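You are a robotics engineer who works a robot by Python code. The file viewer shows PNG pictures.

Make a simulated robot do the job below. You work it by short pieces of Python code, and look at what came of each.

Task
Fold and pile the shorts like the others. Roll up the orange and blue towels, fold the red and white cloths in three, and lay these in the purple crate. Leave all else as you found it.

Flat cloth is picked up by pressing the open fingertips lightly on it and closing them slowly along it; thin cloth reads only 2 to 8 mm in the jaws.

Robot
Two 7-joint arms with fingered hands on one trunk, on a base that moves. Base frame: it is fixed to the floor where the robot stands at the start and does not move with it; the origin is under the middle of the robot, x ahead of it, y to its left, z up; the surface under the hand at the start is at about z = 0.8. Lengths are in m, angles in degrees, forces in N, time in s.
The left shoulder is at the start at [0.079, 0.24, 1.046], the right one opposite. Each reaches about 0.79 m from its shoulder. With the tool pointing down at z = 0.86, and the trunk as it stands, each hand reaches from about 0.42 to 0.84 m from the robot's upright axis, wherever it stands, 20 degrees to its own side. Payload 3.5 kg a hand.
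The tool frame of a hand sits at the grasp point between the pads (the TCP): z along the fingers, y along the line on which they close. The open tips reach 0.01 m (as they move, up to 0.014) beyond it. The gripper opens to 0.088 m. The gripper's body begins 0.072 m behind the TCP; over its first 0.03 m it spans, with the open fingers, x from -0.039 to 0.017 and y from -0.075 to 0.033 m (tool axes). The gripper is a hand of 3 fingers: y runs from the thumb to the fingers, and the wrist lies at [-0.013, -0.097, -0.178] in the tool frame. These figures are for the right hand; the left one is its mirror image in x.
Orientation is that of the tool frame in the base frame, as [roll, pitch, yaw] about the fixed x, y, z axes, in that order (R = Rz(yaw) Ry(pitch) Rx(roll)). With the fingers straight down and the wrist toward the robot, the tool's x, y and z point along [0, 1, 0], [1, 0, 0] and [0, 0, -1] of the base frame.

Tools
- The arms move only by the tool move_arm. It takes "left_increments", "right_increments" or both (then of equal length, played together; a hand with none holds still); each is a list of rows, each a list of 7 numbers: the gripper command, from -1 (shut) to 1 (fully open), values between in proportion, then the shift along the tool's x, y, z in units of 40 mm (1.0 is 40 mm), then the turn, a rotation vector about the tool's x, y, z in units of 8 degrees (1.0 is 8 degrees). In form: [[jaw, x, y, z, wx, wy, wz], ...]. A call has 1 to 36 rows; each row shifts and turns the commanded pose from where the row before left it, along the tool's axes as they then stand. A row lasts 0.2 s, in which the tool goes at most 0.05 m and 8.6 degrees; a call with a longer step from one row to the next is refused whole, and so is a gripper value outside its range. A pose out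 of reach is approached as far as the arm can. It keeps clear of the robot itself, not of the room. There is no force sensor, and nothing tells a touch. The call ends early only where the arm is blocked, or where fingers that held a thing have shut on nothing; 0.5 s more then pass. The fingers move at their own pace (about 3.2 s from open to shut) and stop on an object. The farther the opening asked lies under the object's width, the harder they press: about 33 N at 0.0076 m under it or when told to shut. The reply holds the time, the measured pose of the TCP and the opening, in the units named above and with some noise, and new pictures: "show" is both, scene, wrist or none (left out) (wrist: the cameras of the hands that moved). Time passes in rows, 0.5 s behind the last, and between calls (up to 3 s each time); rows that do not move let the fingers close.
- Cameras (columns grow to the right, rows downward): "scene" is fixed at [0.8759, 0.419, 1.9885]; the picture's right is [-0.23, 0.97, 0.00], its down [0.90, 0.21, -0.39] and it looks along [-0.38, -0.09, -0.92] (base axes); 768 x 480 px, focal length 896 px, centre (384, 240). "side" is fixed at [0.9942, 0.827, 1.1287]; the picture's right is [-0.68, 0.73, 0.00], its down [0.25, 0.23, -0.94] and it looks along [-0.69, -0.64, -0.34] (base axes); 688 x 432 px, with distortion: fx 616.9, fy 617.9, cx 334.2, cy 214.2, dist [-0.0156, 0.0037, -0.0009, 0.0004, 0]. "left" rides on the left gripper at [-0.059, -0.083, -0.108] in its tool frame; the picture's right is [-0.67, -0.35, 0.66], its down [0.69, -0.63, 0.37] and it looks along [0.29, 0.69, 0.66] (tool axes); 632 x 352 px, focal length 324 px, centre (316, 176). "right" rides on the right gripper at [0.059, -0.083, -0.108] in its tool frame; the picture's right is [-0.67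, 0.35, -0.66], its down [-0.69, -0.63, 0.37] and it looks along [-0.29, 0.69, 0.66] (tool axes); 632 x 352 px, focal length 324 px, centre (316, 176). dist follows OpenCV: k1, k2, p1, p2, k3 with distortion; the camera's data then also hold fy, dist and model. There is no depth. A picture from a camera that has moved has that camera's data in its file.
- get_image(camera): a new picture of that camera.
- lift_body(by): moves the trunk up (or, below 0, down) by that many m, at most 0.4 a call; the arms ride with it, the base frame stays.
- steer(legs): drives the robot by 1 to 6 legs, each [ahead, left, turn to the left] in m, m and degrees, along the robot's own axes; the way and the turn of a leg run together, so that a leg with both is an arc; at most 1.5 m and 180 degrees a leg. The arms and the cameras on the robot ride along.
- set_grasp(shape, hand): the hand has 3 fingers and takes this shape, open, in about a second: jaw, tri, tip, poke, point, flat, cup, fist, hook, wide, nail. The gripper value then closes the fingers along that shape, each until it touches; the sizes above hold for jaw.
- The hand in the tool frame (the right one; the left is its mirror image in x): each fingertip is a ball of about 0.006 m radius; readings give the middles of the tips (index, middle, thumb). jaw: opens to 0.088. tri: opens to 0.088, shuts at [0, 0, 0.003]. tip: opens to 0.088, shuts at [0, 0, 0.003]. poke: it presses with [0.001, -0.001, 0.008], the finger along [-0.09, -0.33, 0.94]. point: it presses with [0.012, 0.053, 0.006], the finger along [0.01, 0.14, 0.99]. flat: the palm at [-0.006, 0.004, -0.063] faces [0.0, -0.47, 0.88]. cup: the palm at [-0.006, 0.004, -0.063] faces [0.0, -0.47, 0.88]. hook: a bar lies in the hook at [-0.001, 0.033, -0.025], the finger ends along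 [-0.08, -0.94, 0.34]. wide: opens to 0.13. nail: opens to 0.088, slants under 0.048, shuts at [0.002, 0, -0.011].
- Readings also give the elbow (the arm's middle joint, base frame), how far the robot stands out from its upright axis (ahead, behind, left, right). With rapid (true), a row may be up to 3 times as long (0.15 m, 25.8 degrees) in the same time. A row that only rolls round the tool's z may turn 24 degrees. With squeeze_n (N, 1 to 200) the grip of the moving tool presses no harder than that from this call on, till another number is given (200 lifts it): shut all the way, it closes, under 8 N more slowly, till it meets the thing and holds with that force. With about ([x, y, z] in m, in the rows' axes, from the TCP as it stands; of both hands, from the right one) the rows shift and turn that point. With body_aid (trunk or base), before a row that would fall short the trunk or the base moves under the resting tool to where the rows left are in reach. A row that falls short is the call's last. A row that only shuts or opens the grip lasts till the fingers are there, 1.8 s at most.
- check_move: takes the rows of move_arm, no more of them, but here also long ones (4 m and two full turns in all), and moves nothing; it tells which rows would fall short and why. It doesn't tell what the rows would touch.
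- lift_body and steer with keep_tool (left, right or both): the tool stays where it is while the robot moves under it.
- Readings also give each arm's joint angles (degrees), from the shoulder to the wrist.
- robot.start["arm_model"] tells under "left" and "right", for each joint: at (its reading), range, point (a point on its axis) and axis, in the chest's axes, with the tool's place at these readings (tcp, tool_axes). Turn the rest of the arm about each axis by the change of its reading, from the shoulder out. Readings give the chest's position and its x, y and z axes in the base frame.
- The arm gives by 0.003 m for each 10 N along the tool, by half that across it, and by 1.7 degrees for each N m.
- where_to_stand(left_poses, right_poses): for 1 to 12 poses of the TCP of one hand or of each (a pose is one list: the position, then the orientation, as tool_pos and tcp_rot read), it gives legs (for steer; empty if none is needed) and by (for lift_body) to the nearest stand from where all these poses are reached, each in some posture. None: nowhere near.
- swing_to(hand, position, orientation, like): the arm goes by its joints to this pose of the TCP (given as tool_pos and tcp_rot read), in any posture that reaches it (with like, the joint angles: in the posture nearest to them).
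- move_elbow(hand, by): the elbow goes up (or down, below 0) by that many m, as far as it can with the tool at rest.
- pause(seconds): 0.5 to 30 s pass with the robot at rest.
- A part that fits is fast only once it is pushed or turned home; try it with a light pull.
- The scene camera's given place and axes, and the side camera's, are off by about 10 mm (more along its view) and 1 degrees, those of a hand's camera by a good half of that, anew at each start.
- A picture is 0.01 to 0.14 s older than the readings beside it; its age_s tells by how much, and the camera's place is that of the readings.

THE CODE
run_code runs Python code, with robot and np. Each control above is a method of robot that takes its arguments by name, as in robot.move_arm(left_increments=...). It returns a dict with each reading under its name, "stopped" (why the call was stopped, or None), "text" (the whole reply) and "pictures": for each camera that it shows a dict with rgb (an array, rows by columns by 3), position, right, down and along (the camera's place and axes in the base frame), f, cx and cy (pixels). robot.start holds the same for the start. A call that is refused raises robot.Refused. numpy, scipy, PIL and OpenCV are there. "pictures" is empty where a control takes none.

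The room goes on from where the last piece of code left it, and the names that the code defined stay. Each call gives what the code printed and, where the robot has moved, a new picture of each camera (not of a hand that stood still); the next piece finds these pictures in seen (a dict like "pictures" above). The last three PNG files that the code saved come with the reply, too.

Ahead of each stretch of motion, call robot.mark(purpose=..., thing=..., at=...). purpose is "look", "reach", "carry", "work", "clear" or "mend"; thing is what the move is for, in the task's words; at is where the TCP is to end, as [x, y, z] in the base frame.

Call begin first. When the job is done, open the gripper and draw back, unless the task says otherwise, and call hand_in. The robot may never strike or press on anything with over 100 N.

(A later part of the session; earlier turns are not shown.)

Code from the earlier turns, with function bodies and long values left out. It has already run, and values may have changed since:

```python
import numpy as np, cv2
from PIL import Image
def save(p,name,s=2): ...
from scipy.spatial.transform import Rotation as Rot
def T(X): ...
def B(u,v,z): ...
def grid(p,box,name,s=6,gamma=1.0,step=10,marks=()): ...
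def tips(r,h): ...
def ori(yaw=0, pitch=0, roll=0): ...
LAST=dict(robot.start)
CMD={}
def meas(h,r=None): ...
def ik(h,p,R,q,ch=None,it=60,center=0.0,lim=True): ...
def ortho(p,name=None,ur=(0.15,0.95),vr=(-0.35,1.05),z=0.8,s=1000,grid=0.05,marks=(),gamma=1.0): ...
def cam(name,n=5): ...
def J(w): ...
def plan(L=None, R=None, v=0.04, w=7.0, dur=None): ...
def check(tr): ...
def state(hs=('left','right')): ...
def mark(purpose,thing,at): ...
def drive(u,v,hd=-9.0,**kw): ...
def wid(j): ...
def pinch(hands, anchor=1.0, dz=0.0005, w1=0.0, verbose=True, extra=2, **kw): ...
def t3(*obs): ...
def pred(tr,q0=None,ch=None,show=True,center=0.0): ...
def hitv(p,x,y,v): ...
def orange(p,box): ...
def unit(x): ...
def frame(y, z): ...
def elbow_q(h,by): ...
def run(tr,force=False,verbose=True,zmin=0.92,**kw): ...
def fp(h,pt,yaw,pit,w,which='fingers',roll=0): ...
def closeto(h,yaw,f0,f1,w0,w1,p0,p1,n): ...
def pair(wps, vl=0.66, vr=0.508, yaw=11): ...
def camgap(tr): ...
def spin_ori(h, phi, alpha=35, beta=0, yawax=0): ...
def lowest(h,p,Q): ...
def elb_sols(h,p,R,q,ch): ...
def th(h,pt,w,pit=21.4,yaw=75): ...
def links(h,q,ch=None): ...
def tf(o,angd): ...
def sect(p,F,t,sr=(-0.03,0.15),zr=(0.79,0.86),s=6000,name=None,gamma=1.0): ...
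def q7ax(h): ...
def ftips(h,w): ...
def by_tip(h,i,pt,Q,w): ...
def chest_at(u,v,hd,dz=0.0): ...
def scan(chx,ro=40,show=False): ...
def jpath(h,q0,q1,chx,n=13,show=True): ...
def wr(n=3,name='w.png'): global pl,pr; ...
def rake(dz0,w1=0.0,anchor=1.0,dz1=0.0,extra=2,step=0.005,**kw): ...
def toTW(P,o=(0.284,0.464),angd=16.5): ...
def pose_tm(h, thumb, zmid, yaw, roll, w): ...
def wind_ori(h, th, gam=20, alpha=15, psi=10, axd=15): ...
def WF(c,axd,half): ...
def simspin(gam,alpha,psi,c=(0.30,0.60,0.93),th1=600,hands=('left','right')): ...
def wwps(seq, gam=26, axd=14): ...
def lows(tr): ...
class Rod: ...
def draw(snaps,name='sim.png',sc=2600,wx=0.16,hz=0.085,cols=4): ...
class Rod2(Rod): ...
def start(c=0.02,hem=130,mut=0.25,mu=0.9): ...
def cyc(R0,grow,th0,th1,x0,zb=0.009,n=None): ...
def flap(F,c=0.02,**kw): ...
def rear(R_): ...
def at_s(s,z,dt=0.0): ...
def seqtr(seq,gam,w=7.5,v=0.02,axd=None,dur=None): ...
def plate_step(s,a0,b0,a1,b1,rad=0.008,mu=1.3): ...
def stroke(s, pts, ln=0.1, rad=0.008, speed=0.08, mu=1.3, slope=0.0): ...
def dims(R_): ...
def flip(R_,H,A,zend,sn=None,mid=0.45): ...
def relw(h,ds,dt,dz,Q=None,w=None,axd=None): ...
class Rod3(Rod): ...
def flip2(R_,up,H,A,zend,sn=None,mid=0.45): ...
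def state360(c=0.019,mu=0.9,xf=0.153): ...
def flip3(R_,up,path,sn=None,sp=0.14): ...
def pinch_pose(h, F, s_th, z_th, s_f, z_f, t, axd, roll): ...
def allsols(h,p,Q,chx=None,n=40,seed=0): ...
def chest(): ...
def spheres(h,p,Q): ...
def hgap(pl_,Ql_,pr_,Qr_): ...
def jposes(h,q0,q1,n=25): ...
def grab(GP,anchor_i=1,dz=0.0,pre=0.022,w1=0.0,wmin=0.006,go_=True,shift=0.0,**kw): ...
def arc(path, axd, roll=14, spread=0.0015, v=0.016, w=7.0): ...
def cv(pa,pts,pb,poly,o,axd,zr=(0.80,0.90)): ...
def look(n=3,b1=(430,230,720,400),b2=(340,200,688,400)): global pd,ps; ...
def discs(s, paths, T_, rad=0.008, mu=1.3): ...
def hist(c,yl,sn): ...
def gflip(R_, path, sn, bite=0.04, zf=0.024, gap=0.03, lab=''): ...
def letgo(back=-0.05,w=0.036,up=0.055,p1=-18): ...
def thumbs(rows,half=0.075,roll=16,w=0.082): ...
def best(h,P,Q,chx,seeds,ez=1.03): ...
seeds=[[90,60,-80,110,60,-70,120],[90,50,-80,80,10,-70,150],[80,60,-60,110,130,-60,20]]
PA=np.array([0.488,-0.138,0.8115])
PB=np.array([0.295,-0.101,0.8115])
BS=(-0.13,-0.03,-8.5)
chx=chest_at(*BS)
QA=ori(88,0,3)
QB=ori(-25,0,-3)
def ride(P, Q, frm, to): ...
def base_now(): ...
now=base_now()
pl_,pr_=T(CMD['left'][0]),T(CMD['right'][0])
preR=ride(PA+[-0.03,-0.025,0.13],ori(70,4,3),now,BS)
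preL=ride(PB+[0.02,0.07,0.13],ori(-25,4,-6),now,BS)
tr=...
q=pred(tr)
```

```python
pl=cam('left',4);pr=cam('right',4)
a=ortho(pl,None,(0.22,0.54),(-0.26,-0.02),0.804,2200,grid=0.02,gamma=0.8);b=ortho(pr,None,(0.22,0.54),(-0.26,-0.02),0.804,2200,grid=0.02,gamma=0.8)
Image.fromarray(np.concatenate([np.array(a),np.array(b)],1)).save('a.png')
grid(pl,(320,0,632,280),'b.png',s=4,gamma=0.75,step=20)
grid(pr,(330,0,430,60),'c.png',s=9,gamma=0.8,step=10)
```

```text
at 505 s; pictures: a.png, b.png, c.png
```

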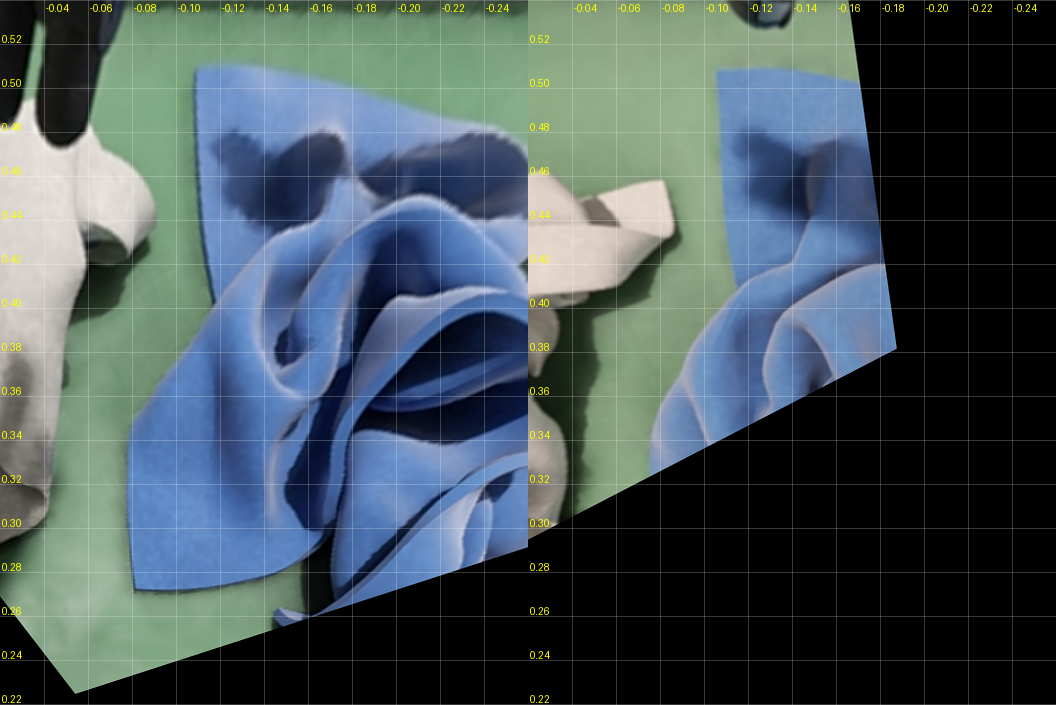

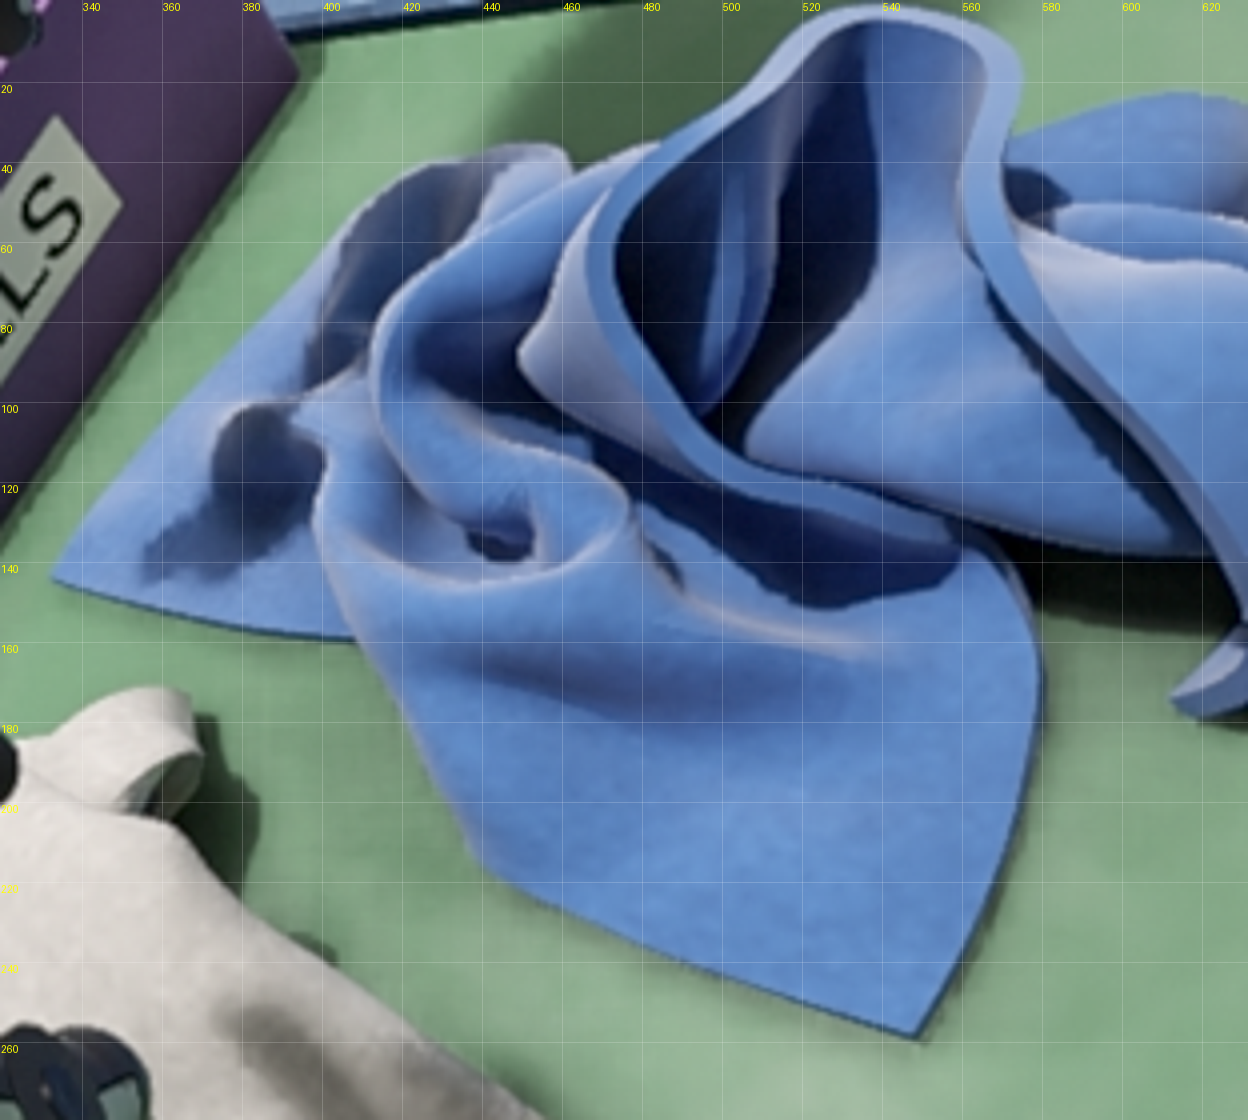

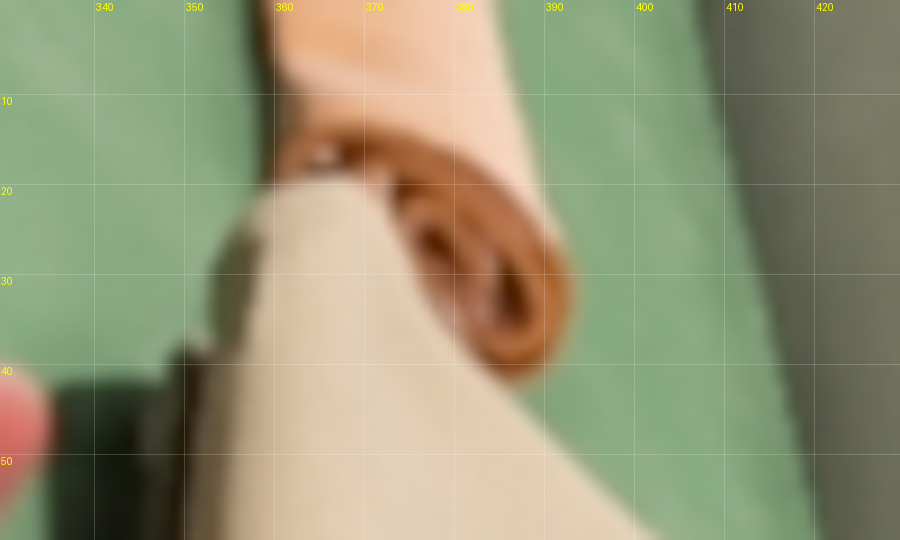

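```python
state()
```

```text
t 505.3 base [-0.1248 -0.0229] -8.0 chest [-0.074  -0.0217  1.0571]
  left [ 0.3188 -0.0214  0.9418] err mm [0. 0. 0.] 0.0 deg w 0.031 tipz [0.9343 0.9323 0.9324] q [149, 50, -119, 131, 72, -45, 119] el [0.19 0.28 1.29]
  right [ 0.4635 -0.1514  0.9415] err mm [0. 0. 0.] 0.0 deg w 0.0291 tipz [0.9342 0.9334 0.9311] q [102, 67, -78, 89, 141, -63, -16] el [ 0.22 -0.44  1.12]
at 505 s; pictures: none, as the robot has not moved
```

```python
ps=cam('scene',3);pd=cam('side',3);wr()
save(ps['rgb'],'a.png')
ortho(ps,'b.png',(0.15,0.65),(-0.38,0.3),0.805,1600,gamma=0.8)
```

```text
at 505 s; pictures: w.png, a.png, b.png
```

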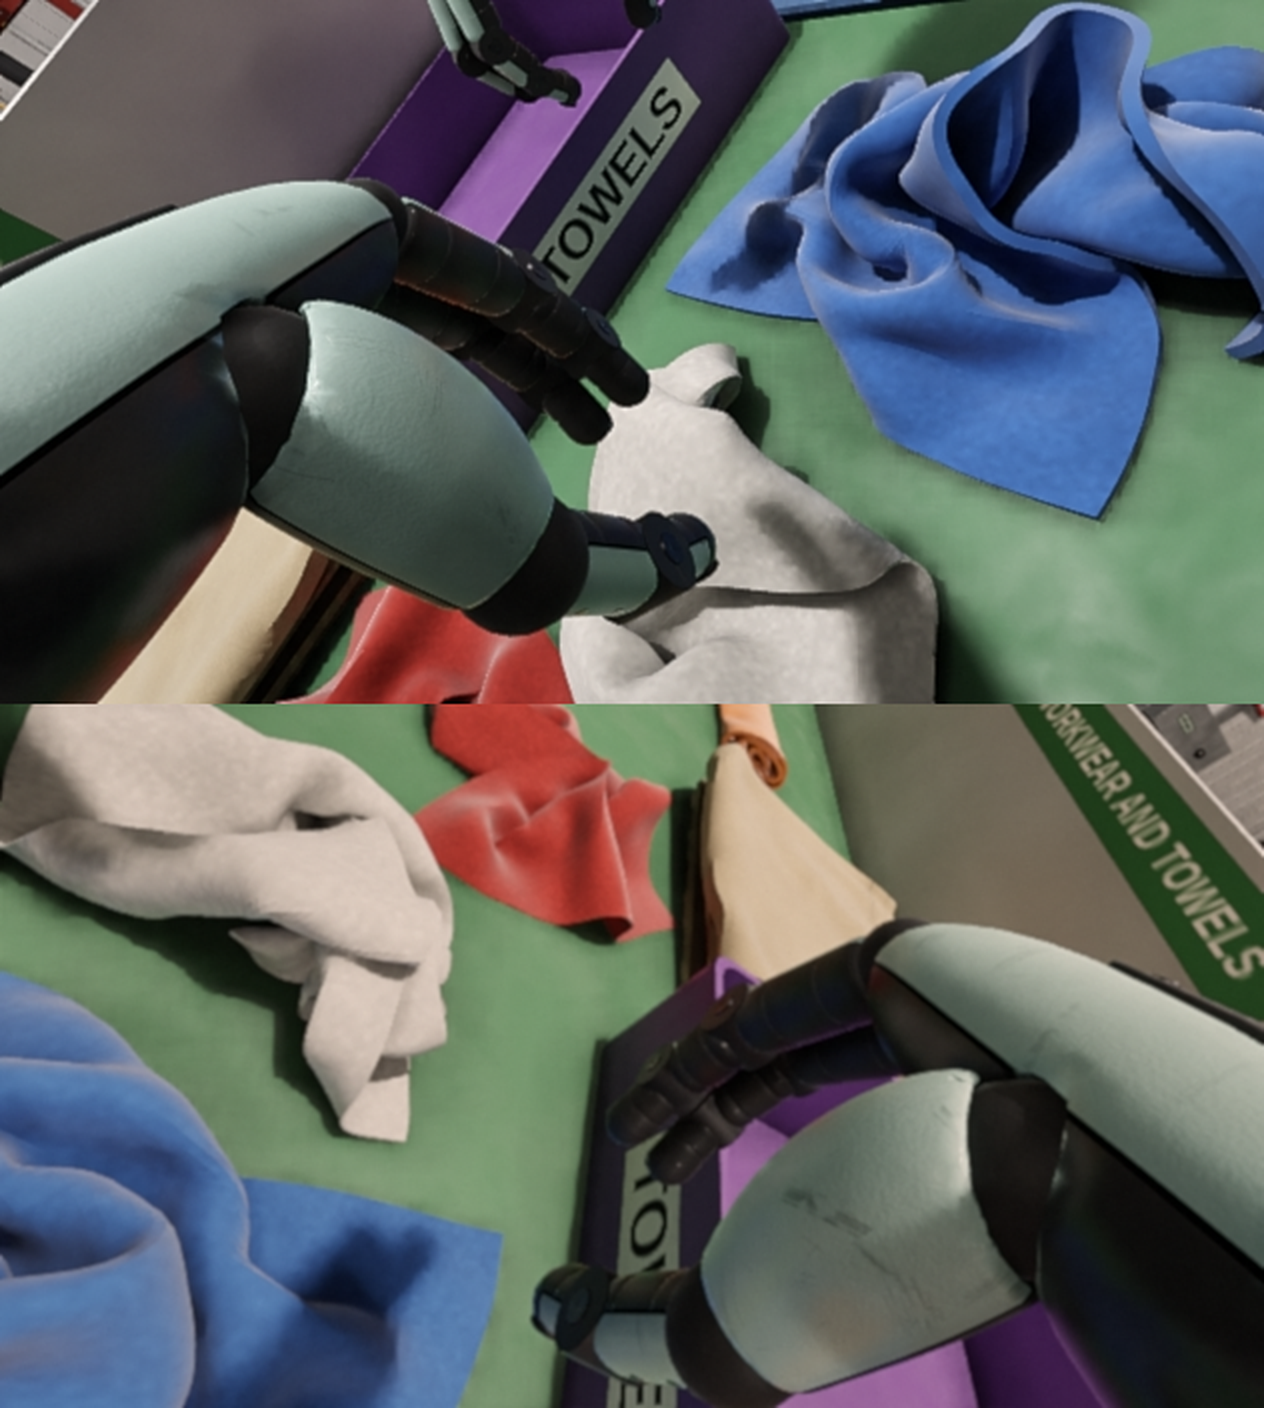

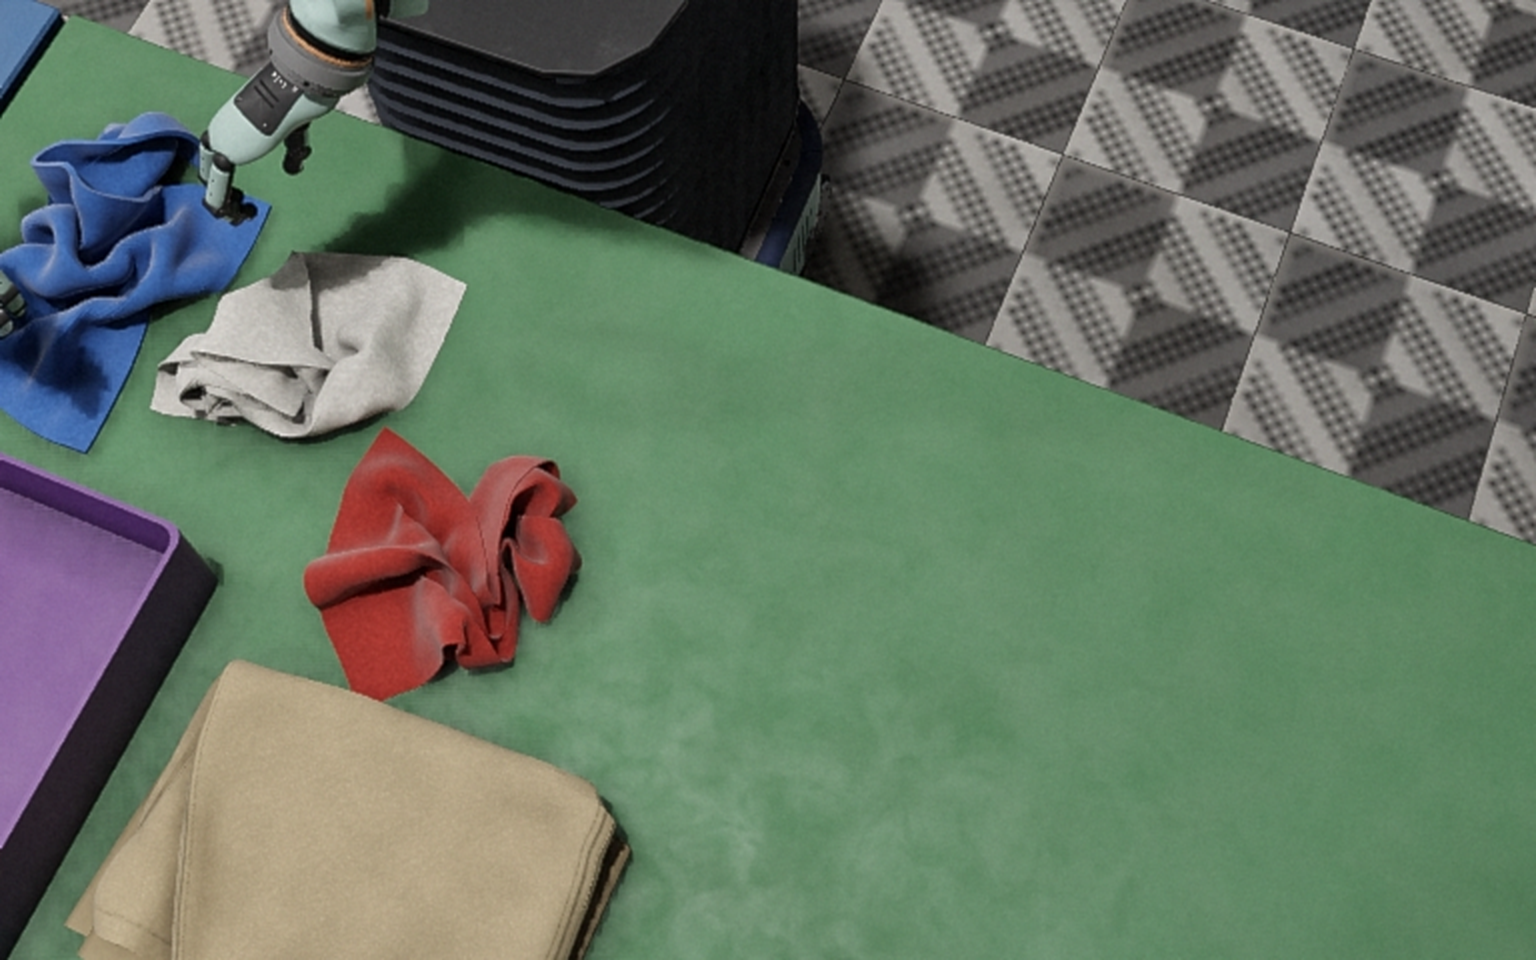

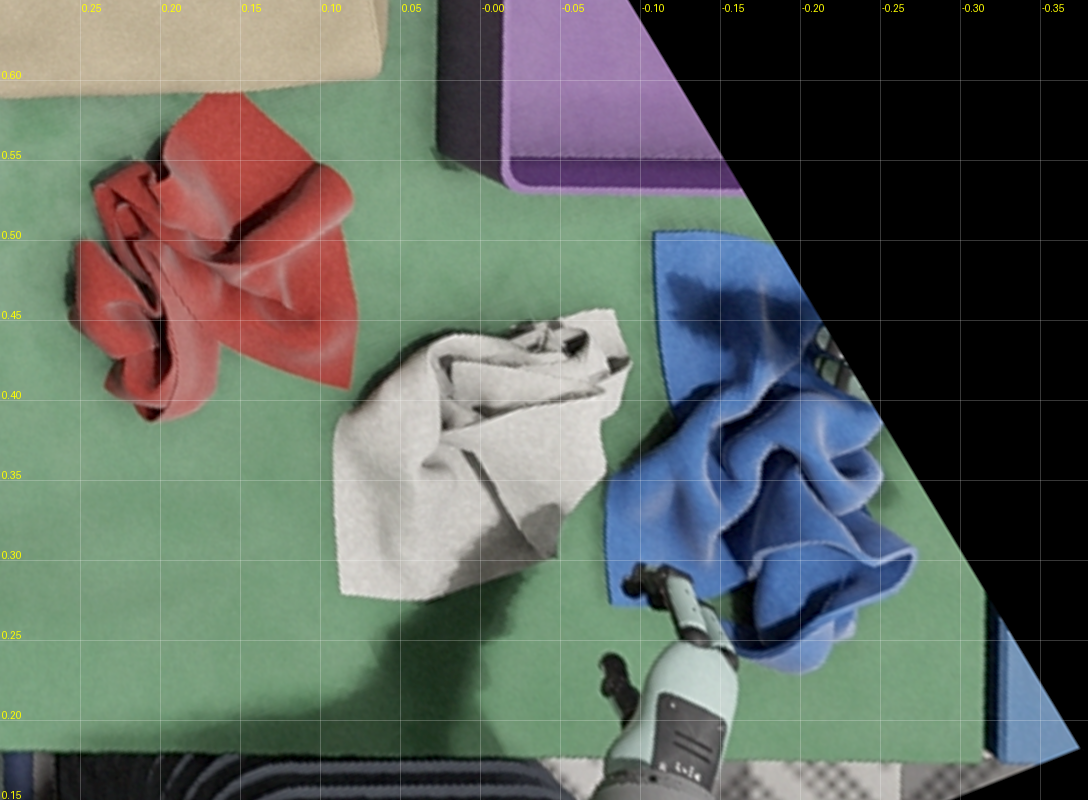

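```python
PA=(0.487,-0.136);QA=ori(88,0,3);PB=(0.297,-0.102);QB=ori(-25,0,-3)
tr=plan(L=[((*PB,0.84),QB,J(0.032)),((*PB,0.8115),None,None)],R=[((*PA,0.84),QA,J(0.032)),((*PA,0.8115),None,None)],v=[0.035,0.013])
pred(tr);print(lows(tr),camgap(tr).min(),min(hgap(a[0],a[1],b[0],b[1]) for a,b in zip(tr['left'],tr['right'])))
mark('reach','blue towel',(*PA,0.8115))
r=run(tr,squeeze_n=22)
if r is not None and not r['stopped']:
    wr(name='w0.png')
    pinch(('left','right'),anchor=0,dz=0.0)
```

```text
pred left q [133, 22, -117, 118, 63, -56, 139] el end [0.25 0.15 1.2 ] min z 1.20 v 0.15..0.27 err 0.0003
 pred right q [91, 49, -77, 66, 145, -72, -42] el end [ 0.26 -0.38  1.04] min z 1.04 v -0.44..-0.38 err 0.0002
{'left': np.float64(0.802), 'right': np.float64(0.802)} 0.2494592098203426 0.11912630578278179
t 507.3 base [-0.1248 -0.0229] -7.9 chest [-0.0745 -0.0212  1.0572]
  left [ 0.297  -0.1013  0.8129] err mm [-0.   0.7  1.4] 0.1 deg w 0.033 tipz [0.8048 0.8037 0.8053] q [134, 22, -116, 118, 64, -56, 139] el [0.25 0.15 1.2 ]
  right [ 0.4871 -0.1348  0.813 ] err mm [0.1 1.2 1.5] 0.2 deg w 0.0314 tipz [0.8043 0.8037 0.8049] q [90, 49, -77, 67, 144, -72, -41] el [ 0.26 -0.38  1.04]
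t 509.8 base [-0.1248 -0.0229] -7.9 chest [-0.0741 -0.0212  1.057 ]
  left [ 0.2971 -0.1015  0.8126] err mm [0.1 0.5 1.1] 0.1 deg w 0.0051 tipz [0.8046 0.8037 0.806 ] q [134, 22, -116, 118, 64, -56, 138] el [0.25 0.15 1.2 ]
  right [ 0.4874 -0.1354  0.8123] err mm [0.4 0.6 0.8] 0.3 deg w 0.0061 tipz [0.8044 0.8037 0.8065] q [90, 49, -77, 67, 144, -72, -41] el [ 0.26 -0.38  1.04]
at 510 s; pictures: scene, right, left, side, w0.png
```

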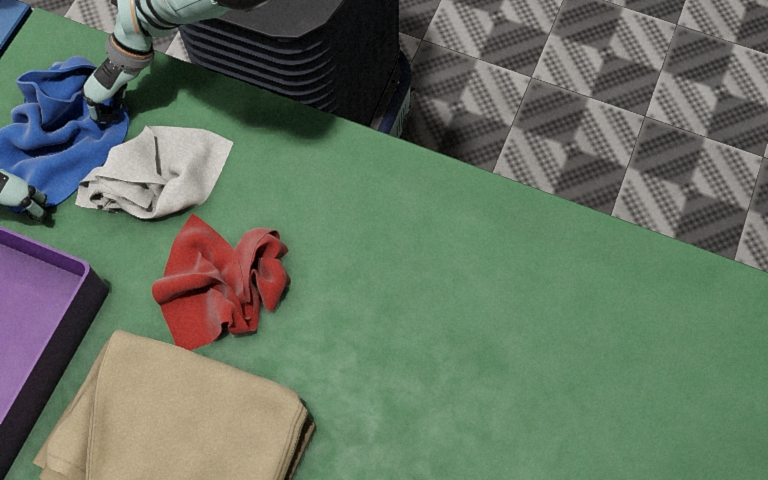

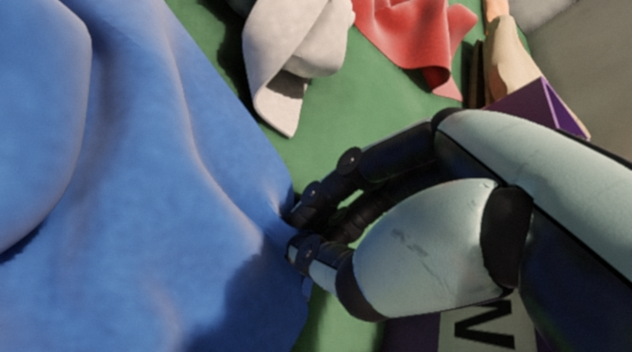

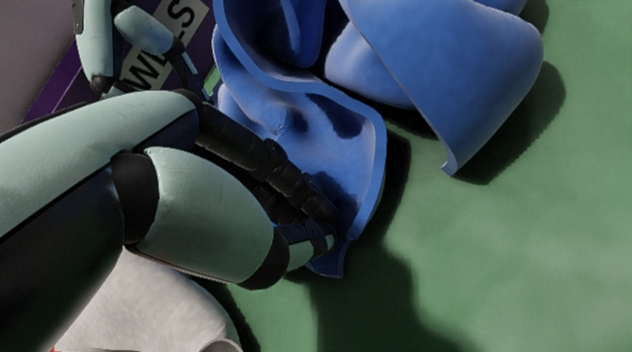

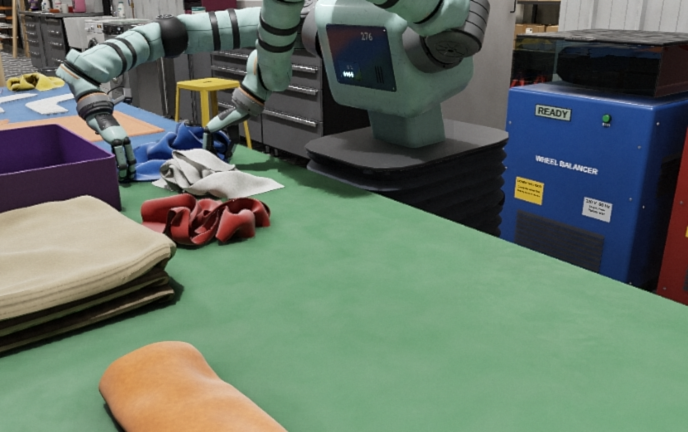

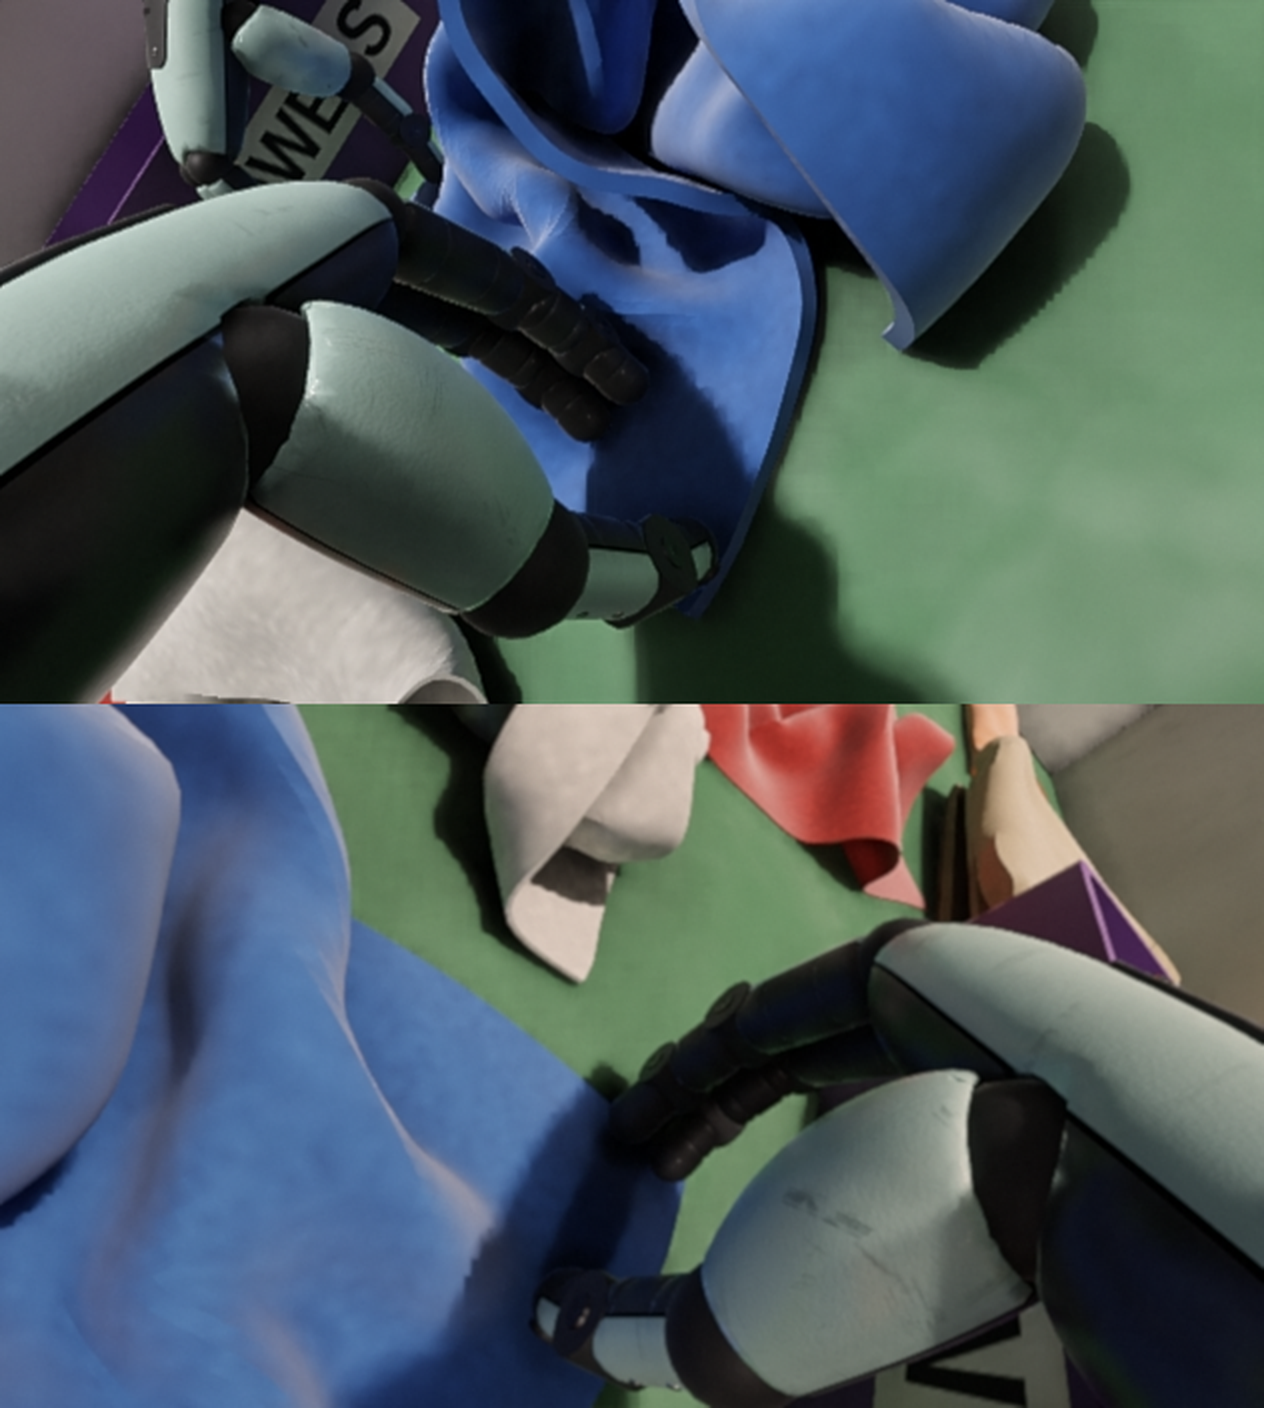

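```python
def pair(c,a,d,z):  # a: direction (deg from u) from left hand to right hand
    e=np.array([np.cos(np.radians(a)),np.sin(np.radians(a))]);c=np.array(c)
    return (*(c-e*d/2),z),(*(c+e*d/2),z)
rows=[((0.392,-0.122),-10,0.195,0.86,ori(-25,2,-3),ori(88,3,3)),
      ((0.385,-0.150),-14,0.21,1.02,ori(-30,12,-3),ori(80,18,3)),
      ((0.385,-0.170),-35,0.215,1.18,ori(-48,28,-3),ori(56,38,3)),
      ((0.39,-0.165),-68,0.215,1.28,ori(-68,38,-3),ori(22,50,3)),
      ((0.40,-0.14),-90,0.215,1.31,ori(-80,40,-3),ori(0,55,3))]
WL=[];WR=[]
for c,a,d,z,Ql,Qr in rows:
    l,r_=pair(c,a,d,z);WL.append((l,Ql,None));WR.append((r_,Qr,None))
tr=plan(L=WL,R=WR,v=[0.02,0.035,0.035,0.035,0.03],w=6)
pred(tr);print(len(tr['left']),camgap(tr).min(),min(hgap(a[0],a[1],b[0],b[1]) for a,b in zip(tr['left'],tr['right'])))
print(check(tr))
```

```text
pred left q [125, 55, -58, 70, 162, -65, -10] el end [0.23 0.32 1.21] min z 1.20 v 0.15..0.35 err 0.0002
 pred right q [135, 94, -69, 122, 76, -79, 92] el end [ 0.09 -0.5   1.21] min z 1.04 v -0.52..-0.38 err 0.0002
24 0.25598234776633094 0.12033568982126219
every row is in reach
at 510 s; pictures: scene, side
```

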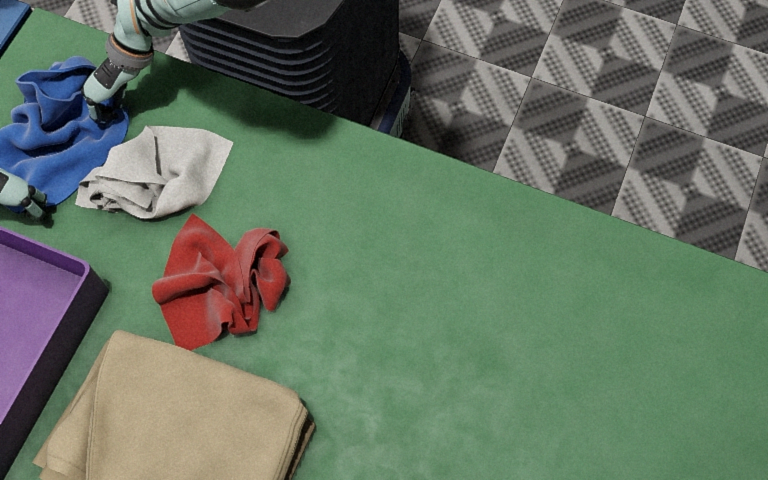

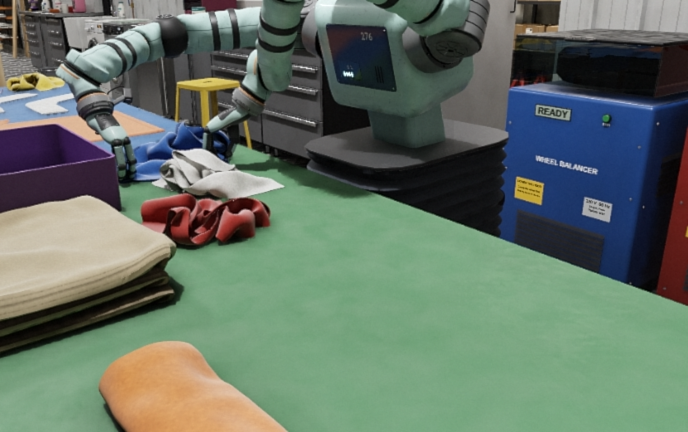

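```python
mark('carry','blue towel',WR[-1][0])
r=run(tr,force=True)
ps=cam('scene',3);pd=cam('side',3)
grid(pd,(0,0,344,260),'b.png',s=3.6,gamma=0.8,step=20)
```

```text
t 516.1 base [-0.1248 -0.0229] -7.9 chest [-0.0743 -0.021   1.0578]
  left [ 0.3993 -0.0313  1.3104] err mm [-0.7  1.2  0.4] 0.3 deg w 0.0038 tipz [1.3051 1.3065 1.3034] q [118, 50, -42, 71, 149, -72, 0] el [0.24 0.31 1.19]
  right [ 0.3997 -0.2466  1.3101] err mm [-0.3  0.9  0.1] 0.1 deg w 0.0006 tipz [1.3111 1.304  1.3043] q [112, 89, -41, 122, 79, -89, 90] el [ 0.12 -0.5   1.18]
at 517 s; pictures: scene, right, left, side, b.png
```

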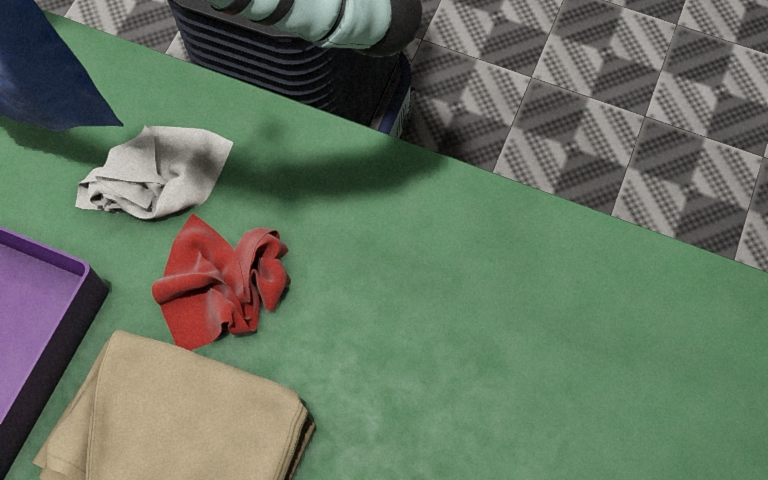

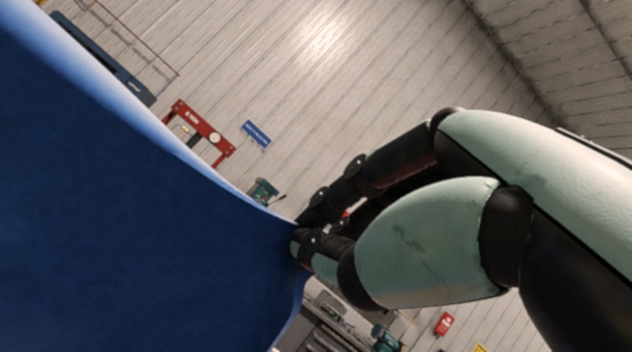

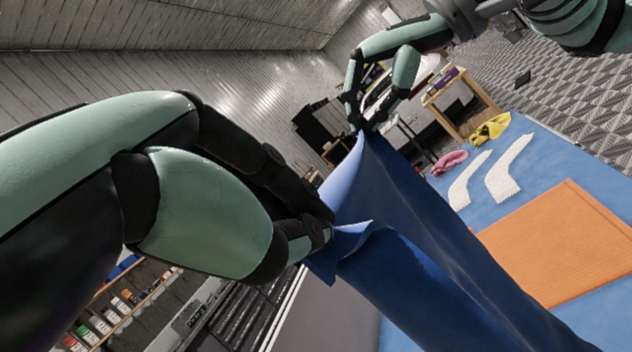

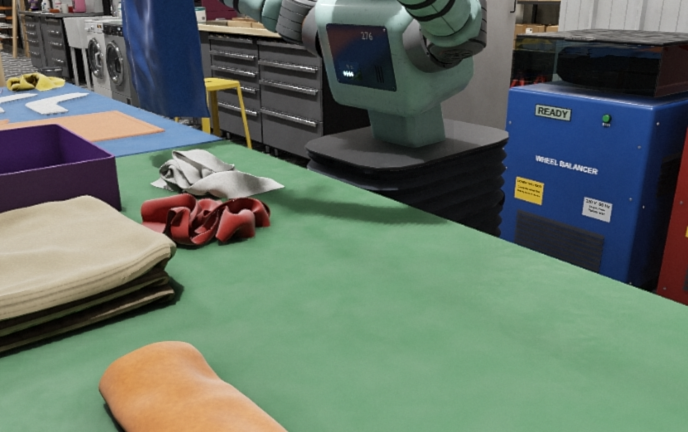

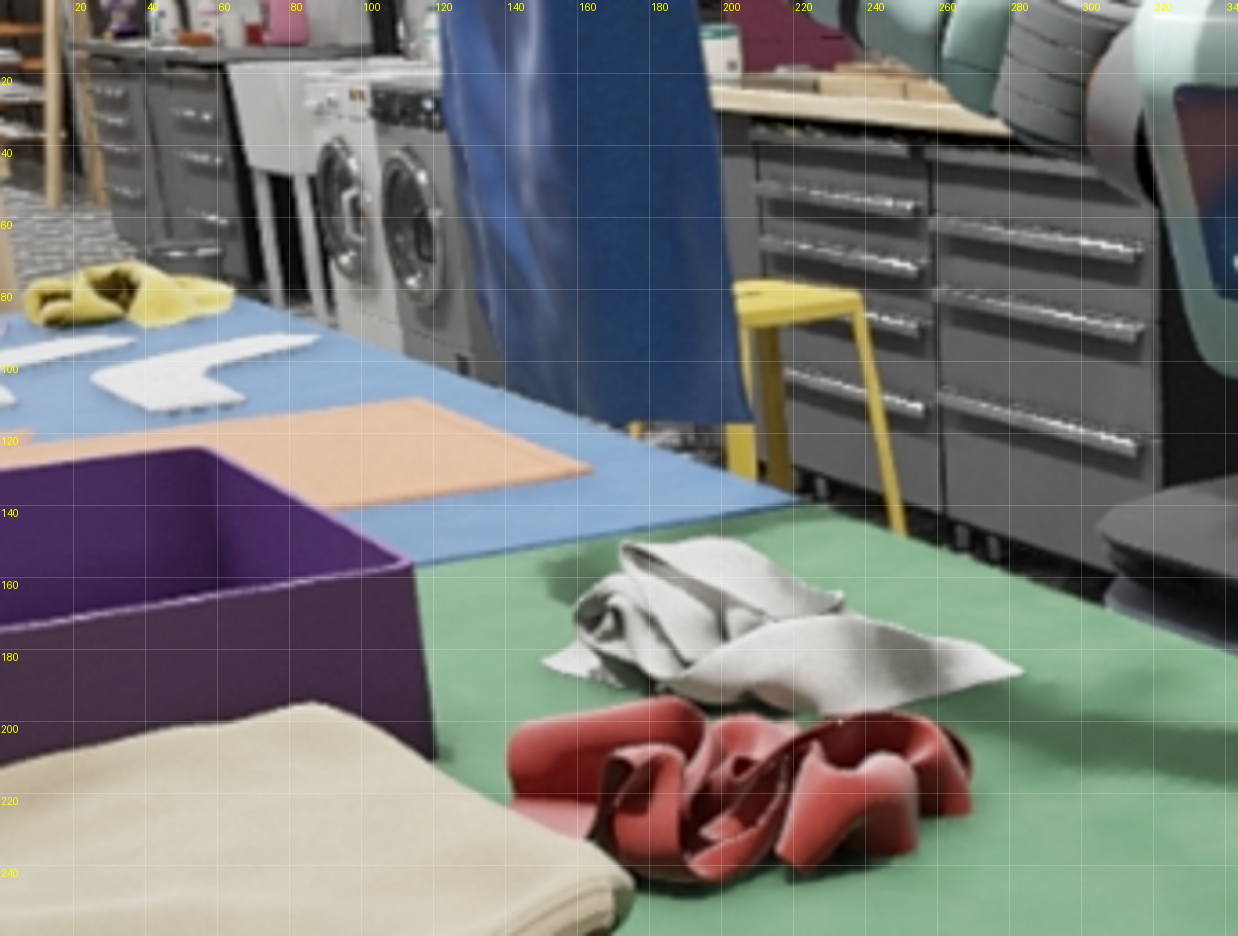

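```python
print(t3((ps,124,125),(pd,208,117)))
wr()
a=grid(pr,(200,150,400,330),'a.png',s=5,gamma=0.7,step=20)
b=grid(pl,(260,80,460,320),'b.png',s=5,gamma=0.7,step=20)
print(T(tips(LAST,'right')[0]),T(tips(LAST,'right')[1]),T(tips(LAST,'right')[2]))
p,Q=meas('right');print(((tips(LAST,'right')-p)@Q).round(4))
```

```text
[ 0.3636 -0.0178  0.922 ] [[-0.9, 0.8], [0.9, -0.2]]
[ 0.3636 -0.0178  0.922 ]
[ 0.408  -0.2411  1.3171] [ 0.4015 -0.2567  1.31  ] [ 0.4002 -0.2426  1.3103]
[[ 0.0053  0.0105  0.0031]
 [-0.0102  0.001   0.001 ]
 [ 0.0039  0.0005  0.0005]]
at 518 s; pictures: w.png, a.png, b.png
```

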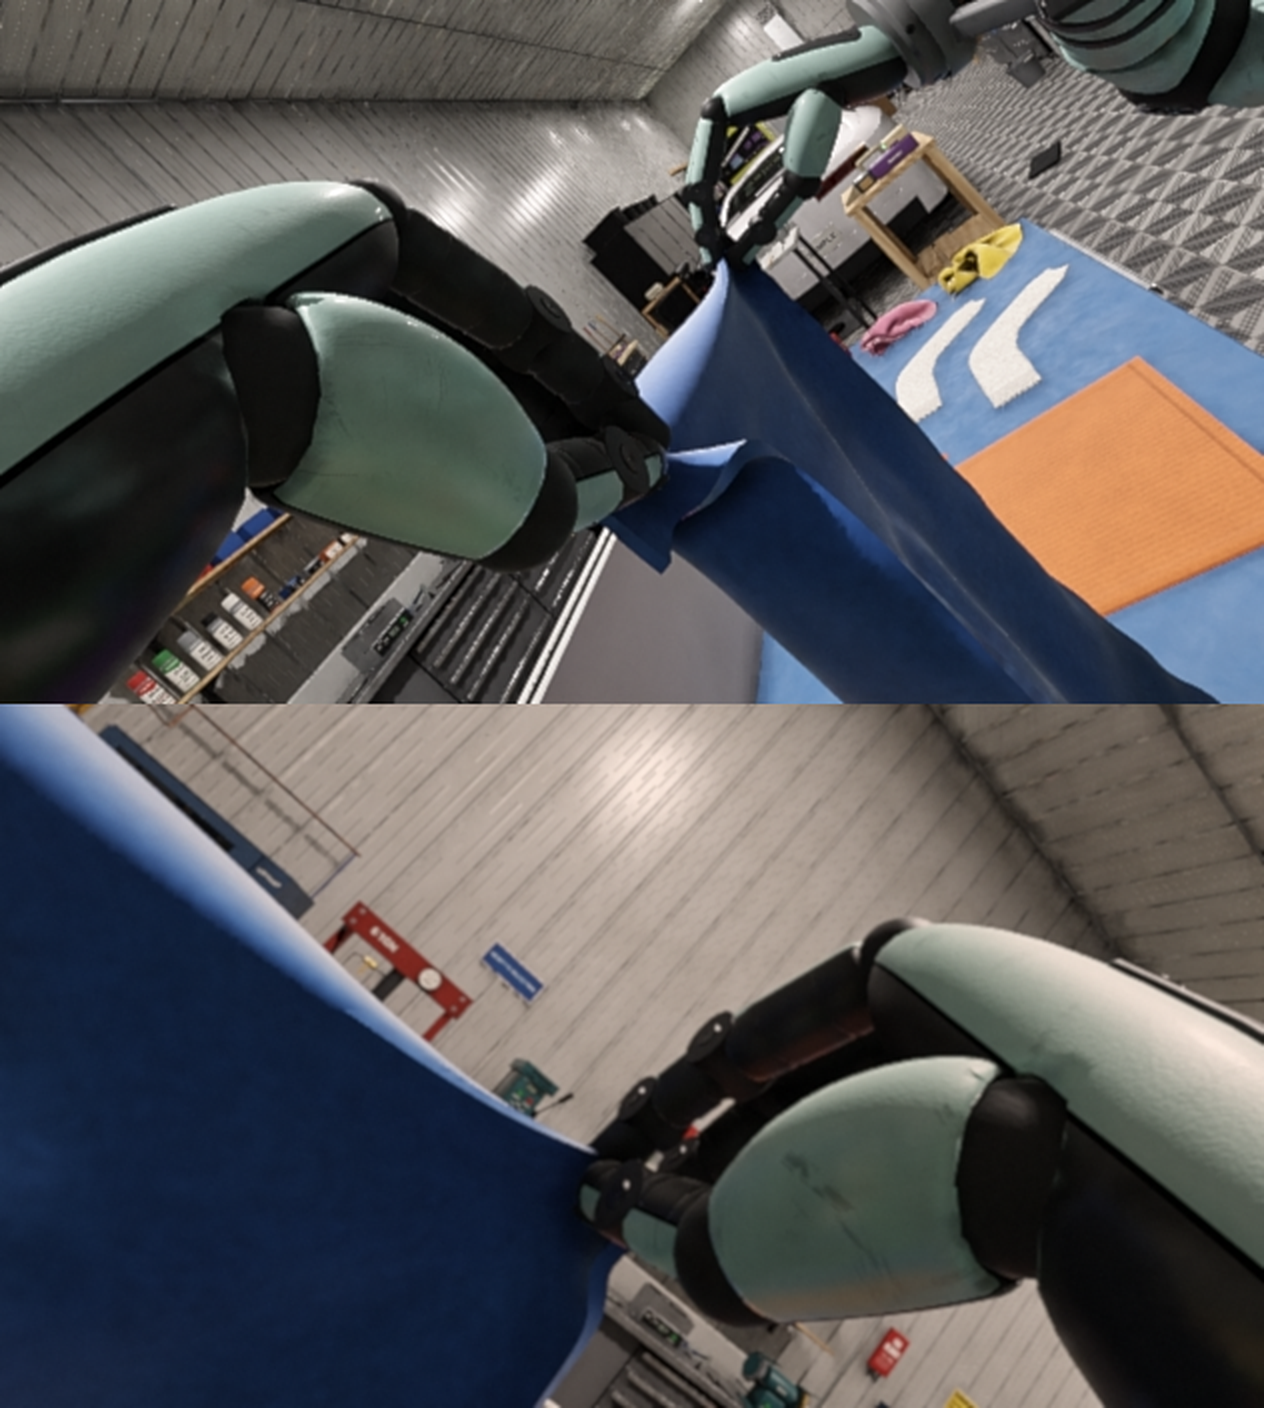

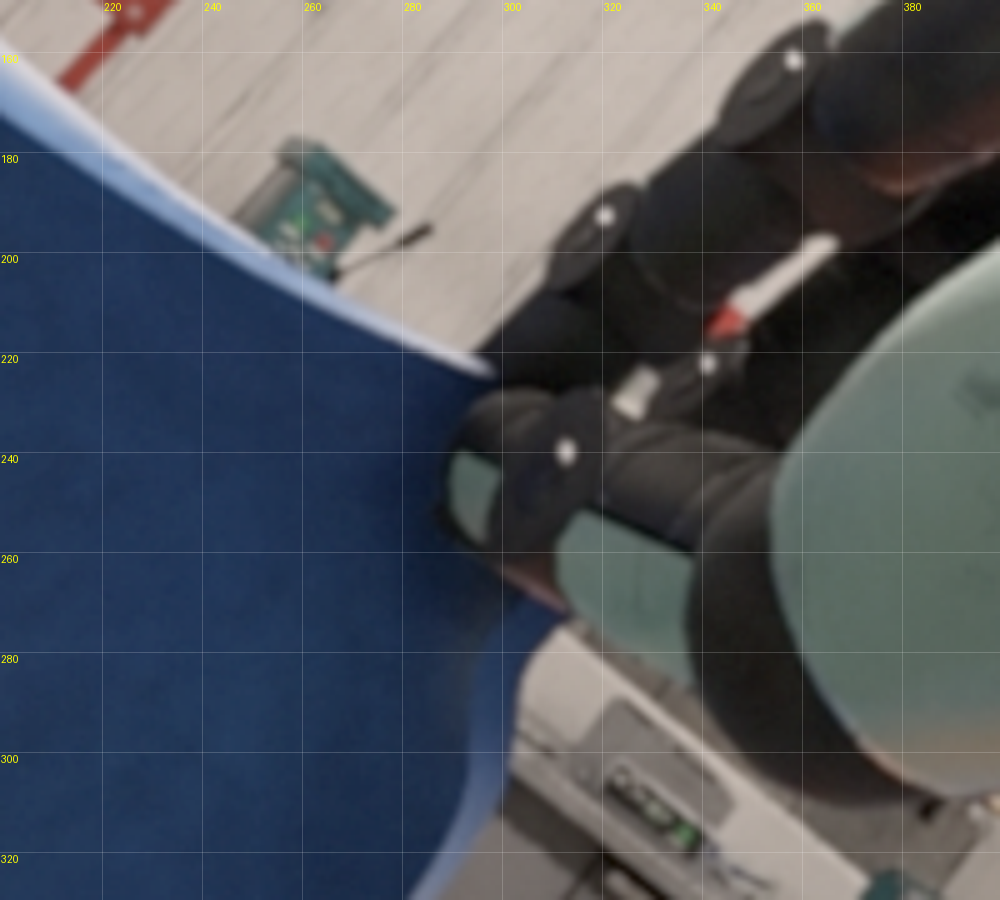

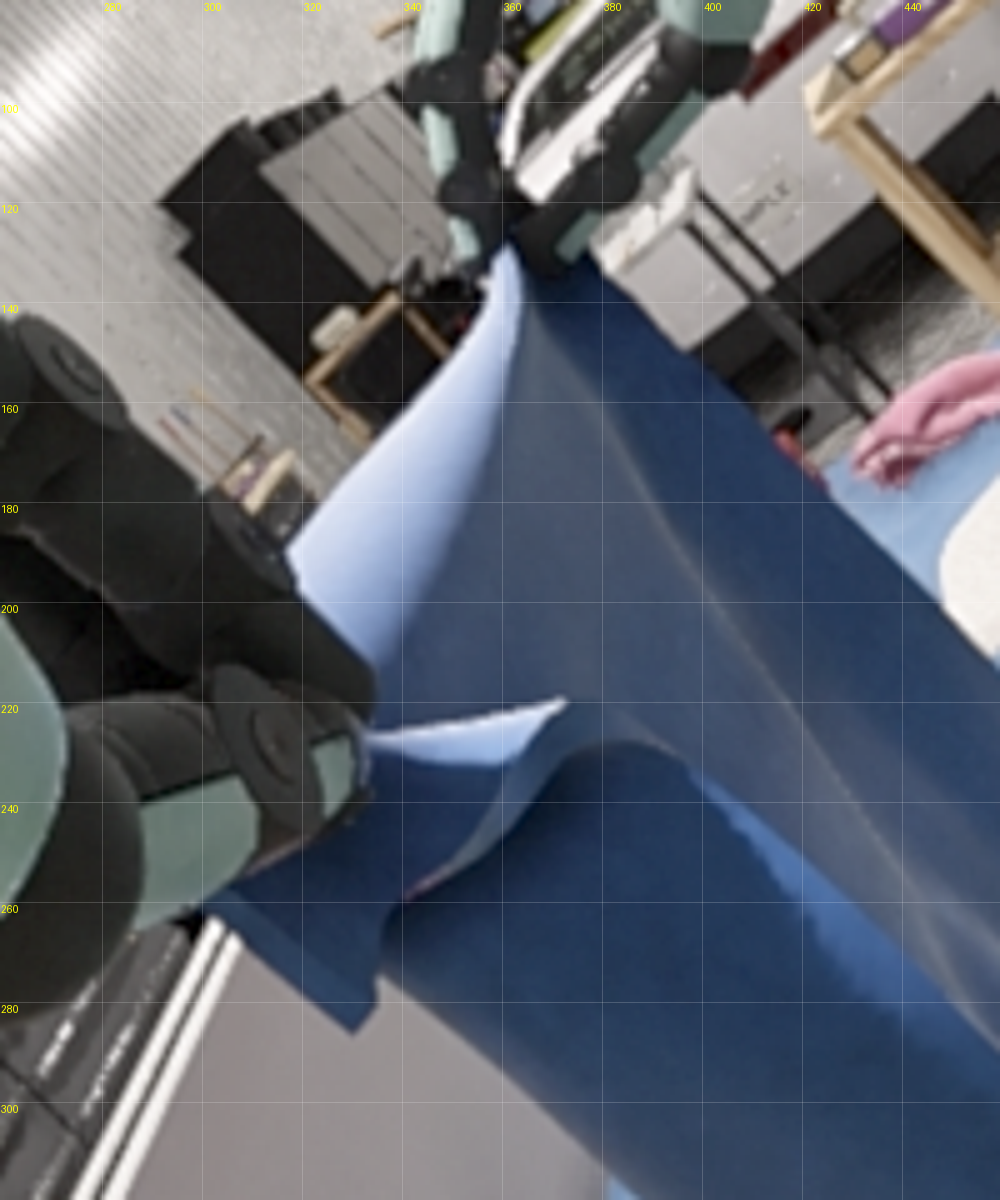

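```python
mark('carry','blue towel',(0.355,0.49,1.31))
r=drive(-0.17,0.615,-8.4)
wr()
p,Q=meas('right');print(((tips(LAST,'right')-p)@Q).round(4))
```

```text
t 522.3 base [-0.1665  0.6185] -9.2 chest [-0.1131  0.6153  1.0578]
  left [0.3597 0.5929 1.3104] err mm [0. 0. 0.] 0.0 deg w 0.0038 tipz [1.3051 1.3065 1.3034] q [118, 50, -42, 71, 149, -72, 0] el [0.21 0.94 1.19]
  right [0.3548 0.3775 1.3103] err mm [0. 0. 0.] 0.0 deg w 0.0006 tipz [1.3113 1.3042 1.3045] q [112, 89, -41, 122, 79, -89, 90] el [0.07 0.13 1.18]
[[ 0.0053  0.0105  0.0031]
 [-0.0102  0.001   0.001 ]
 [ 0.0039  0.0005  0.0005]]
at 523 s; pictures: scene, right, left, side, w.png
```

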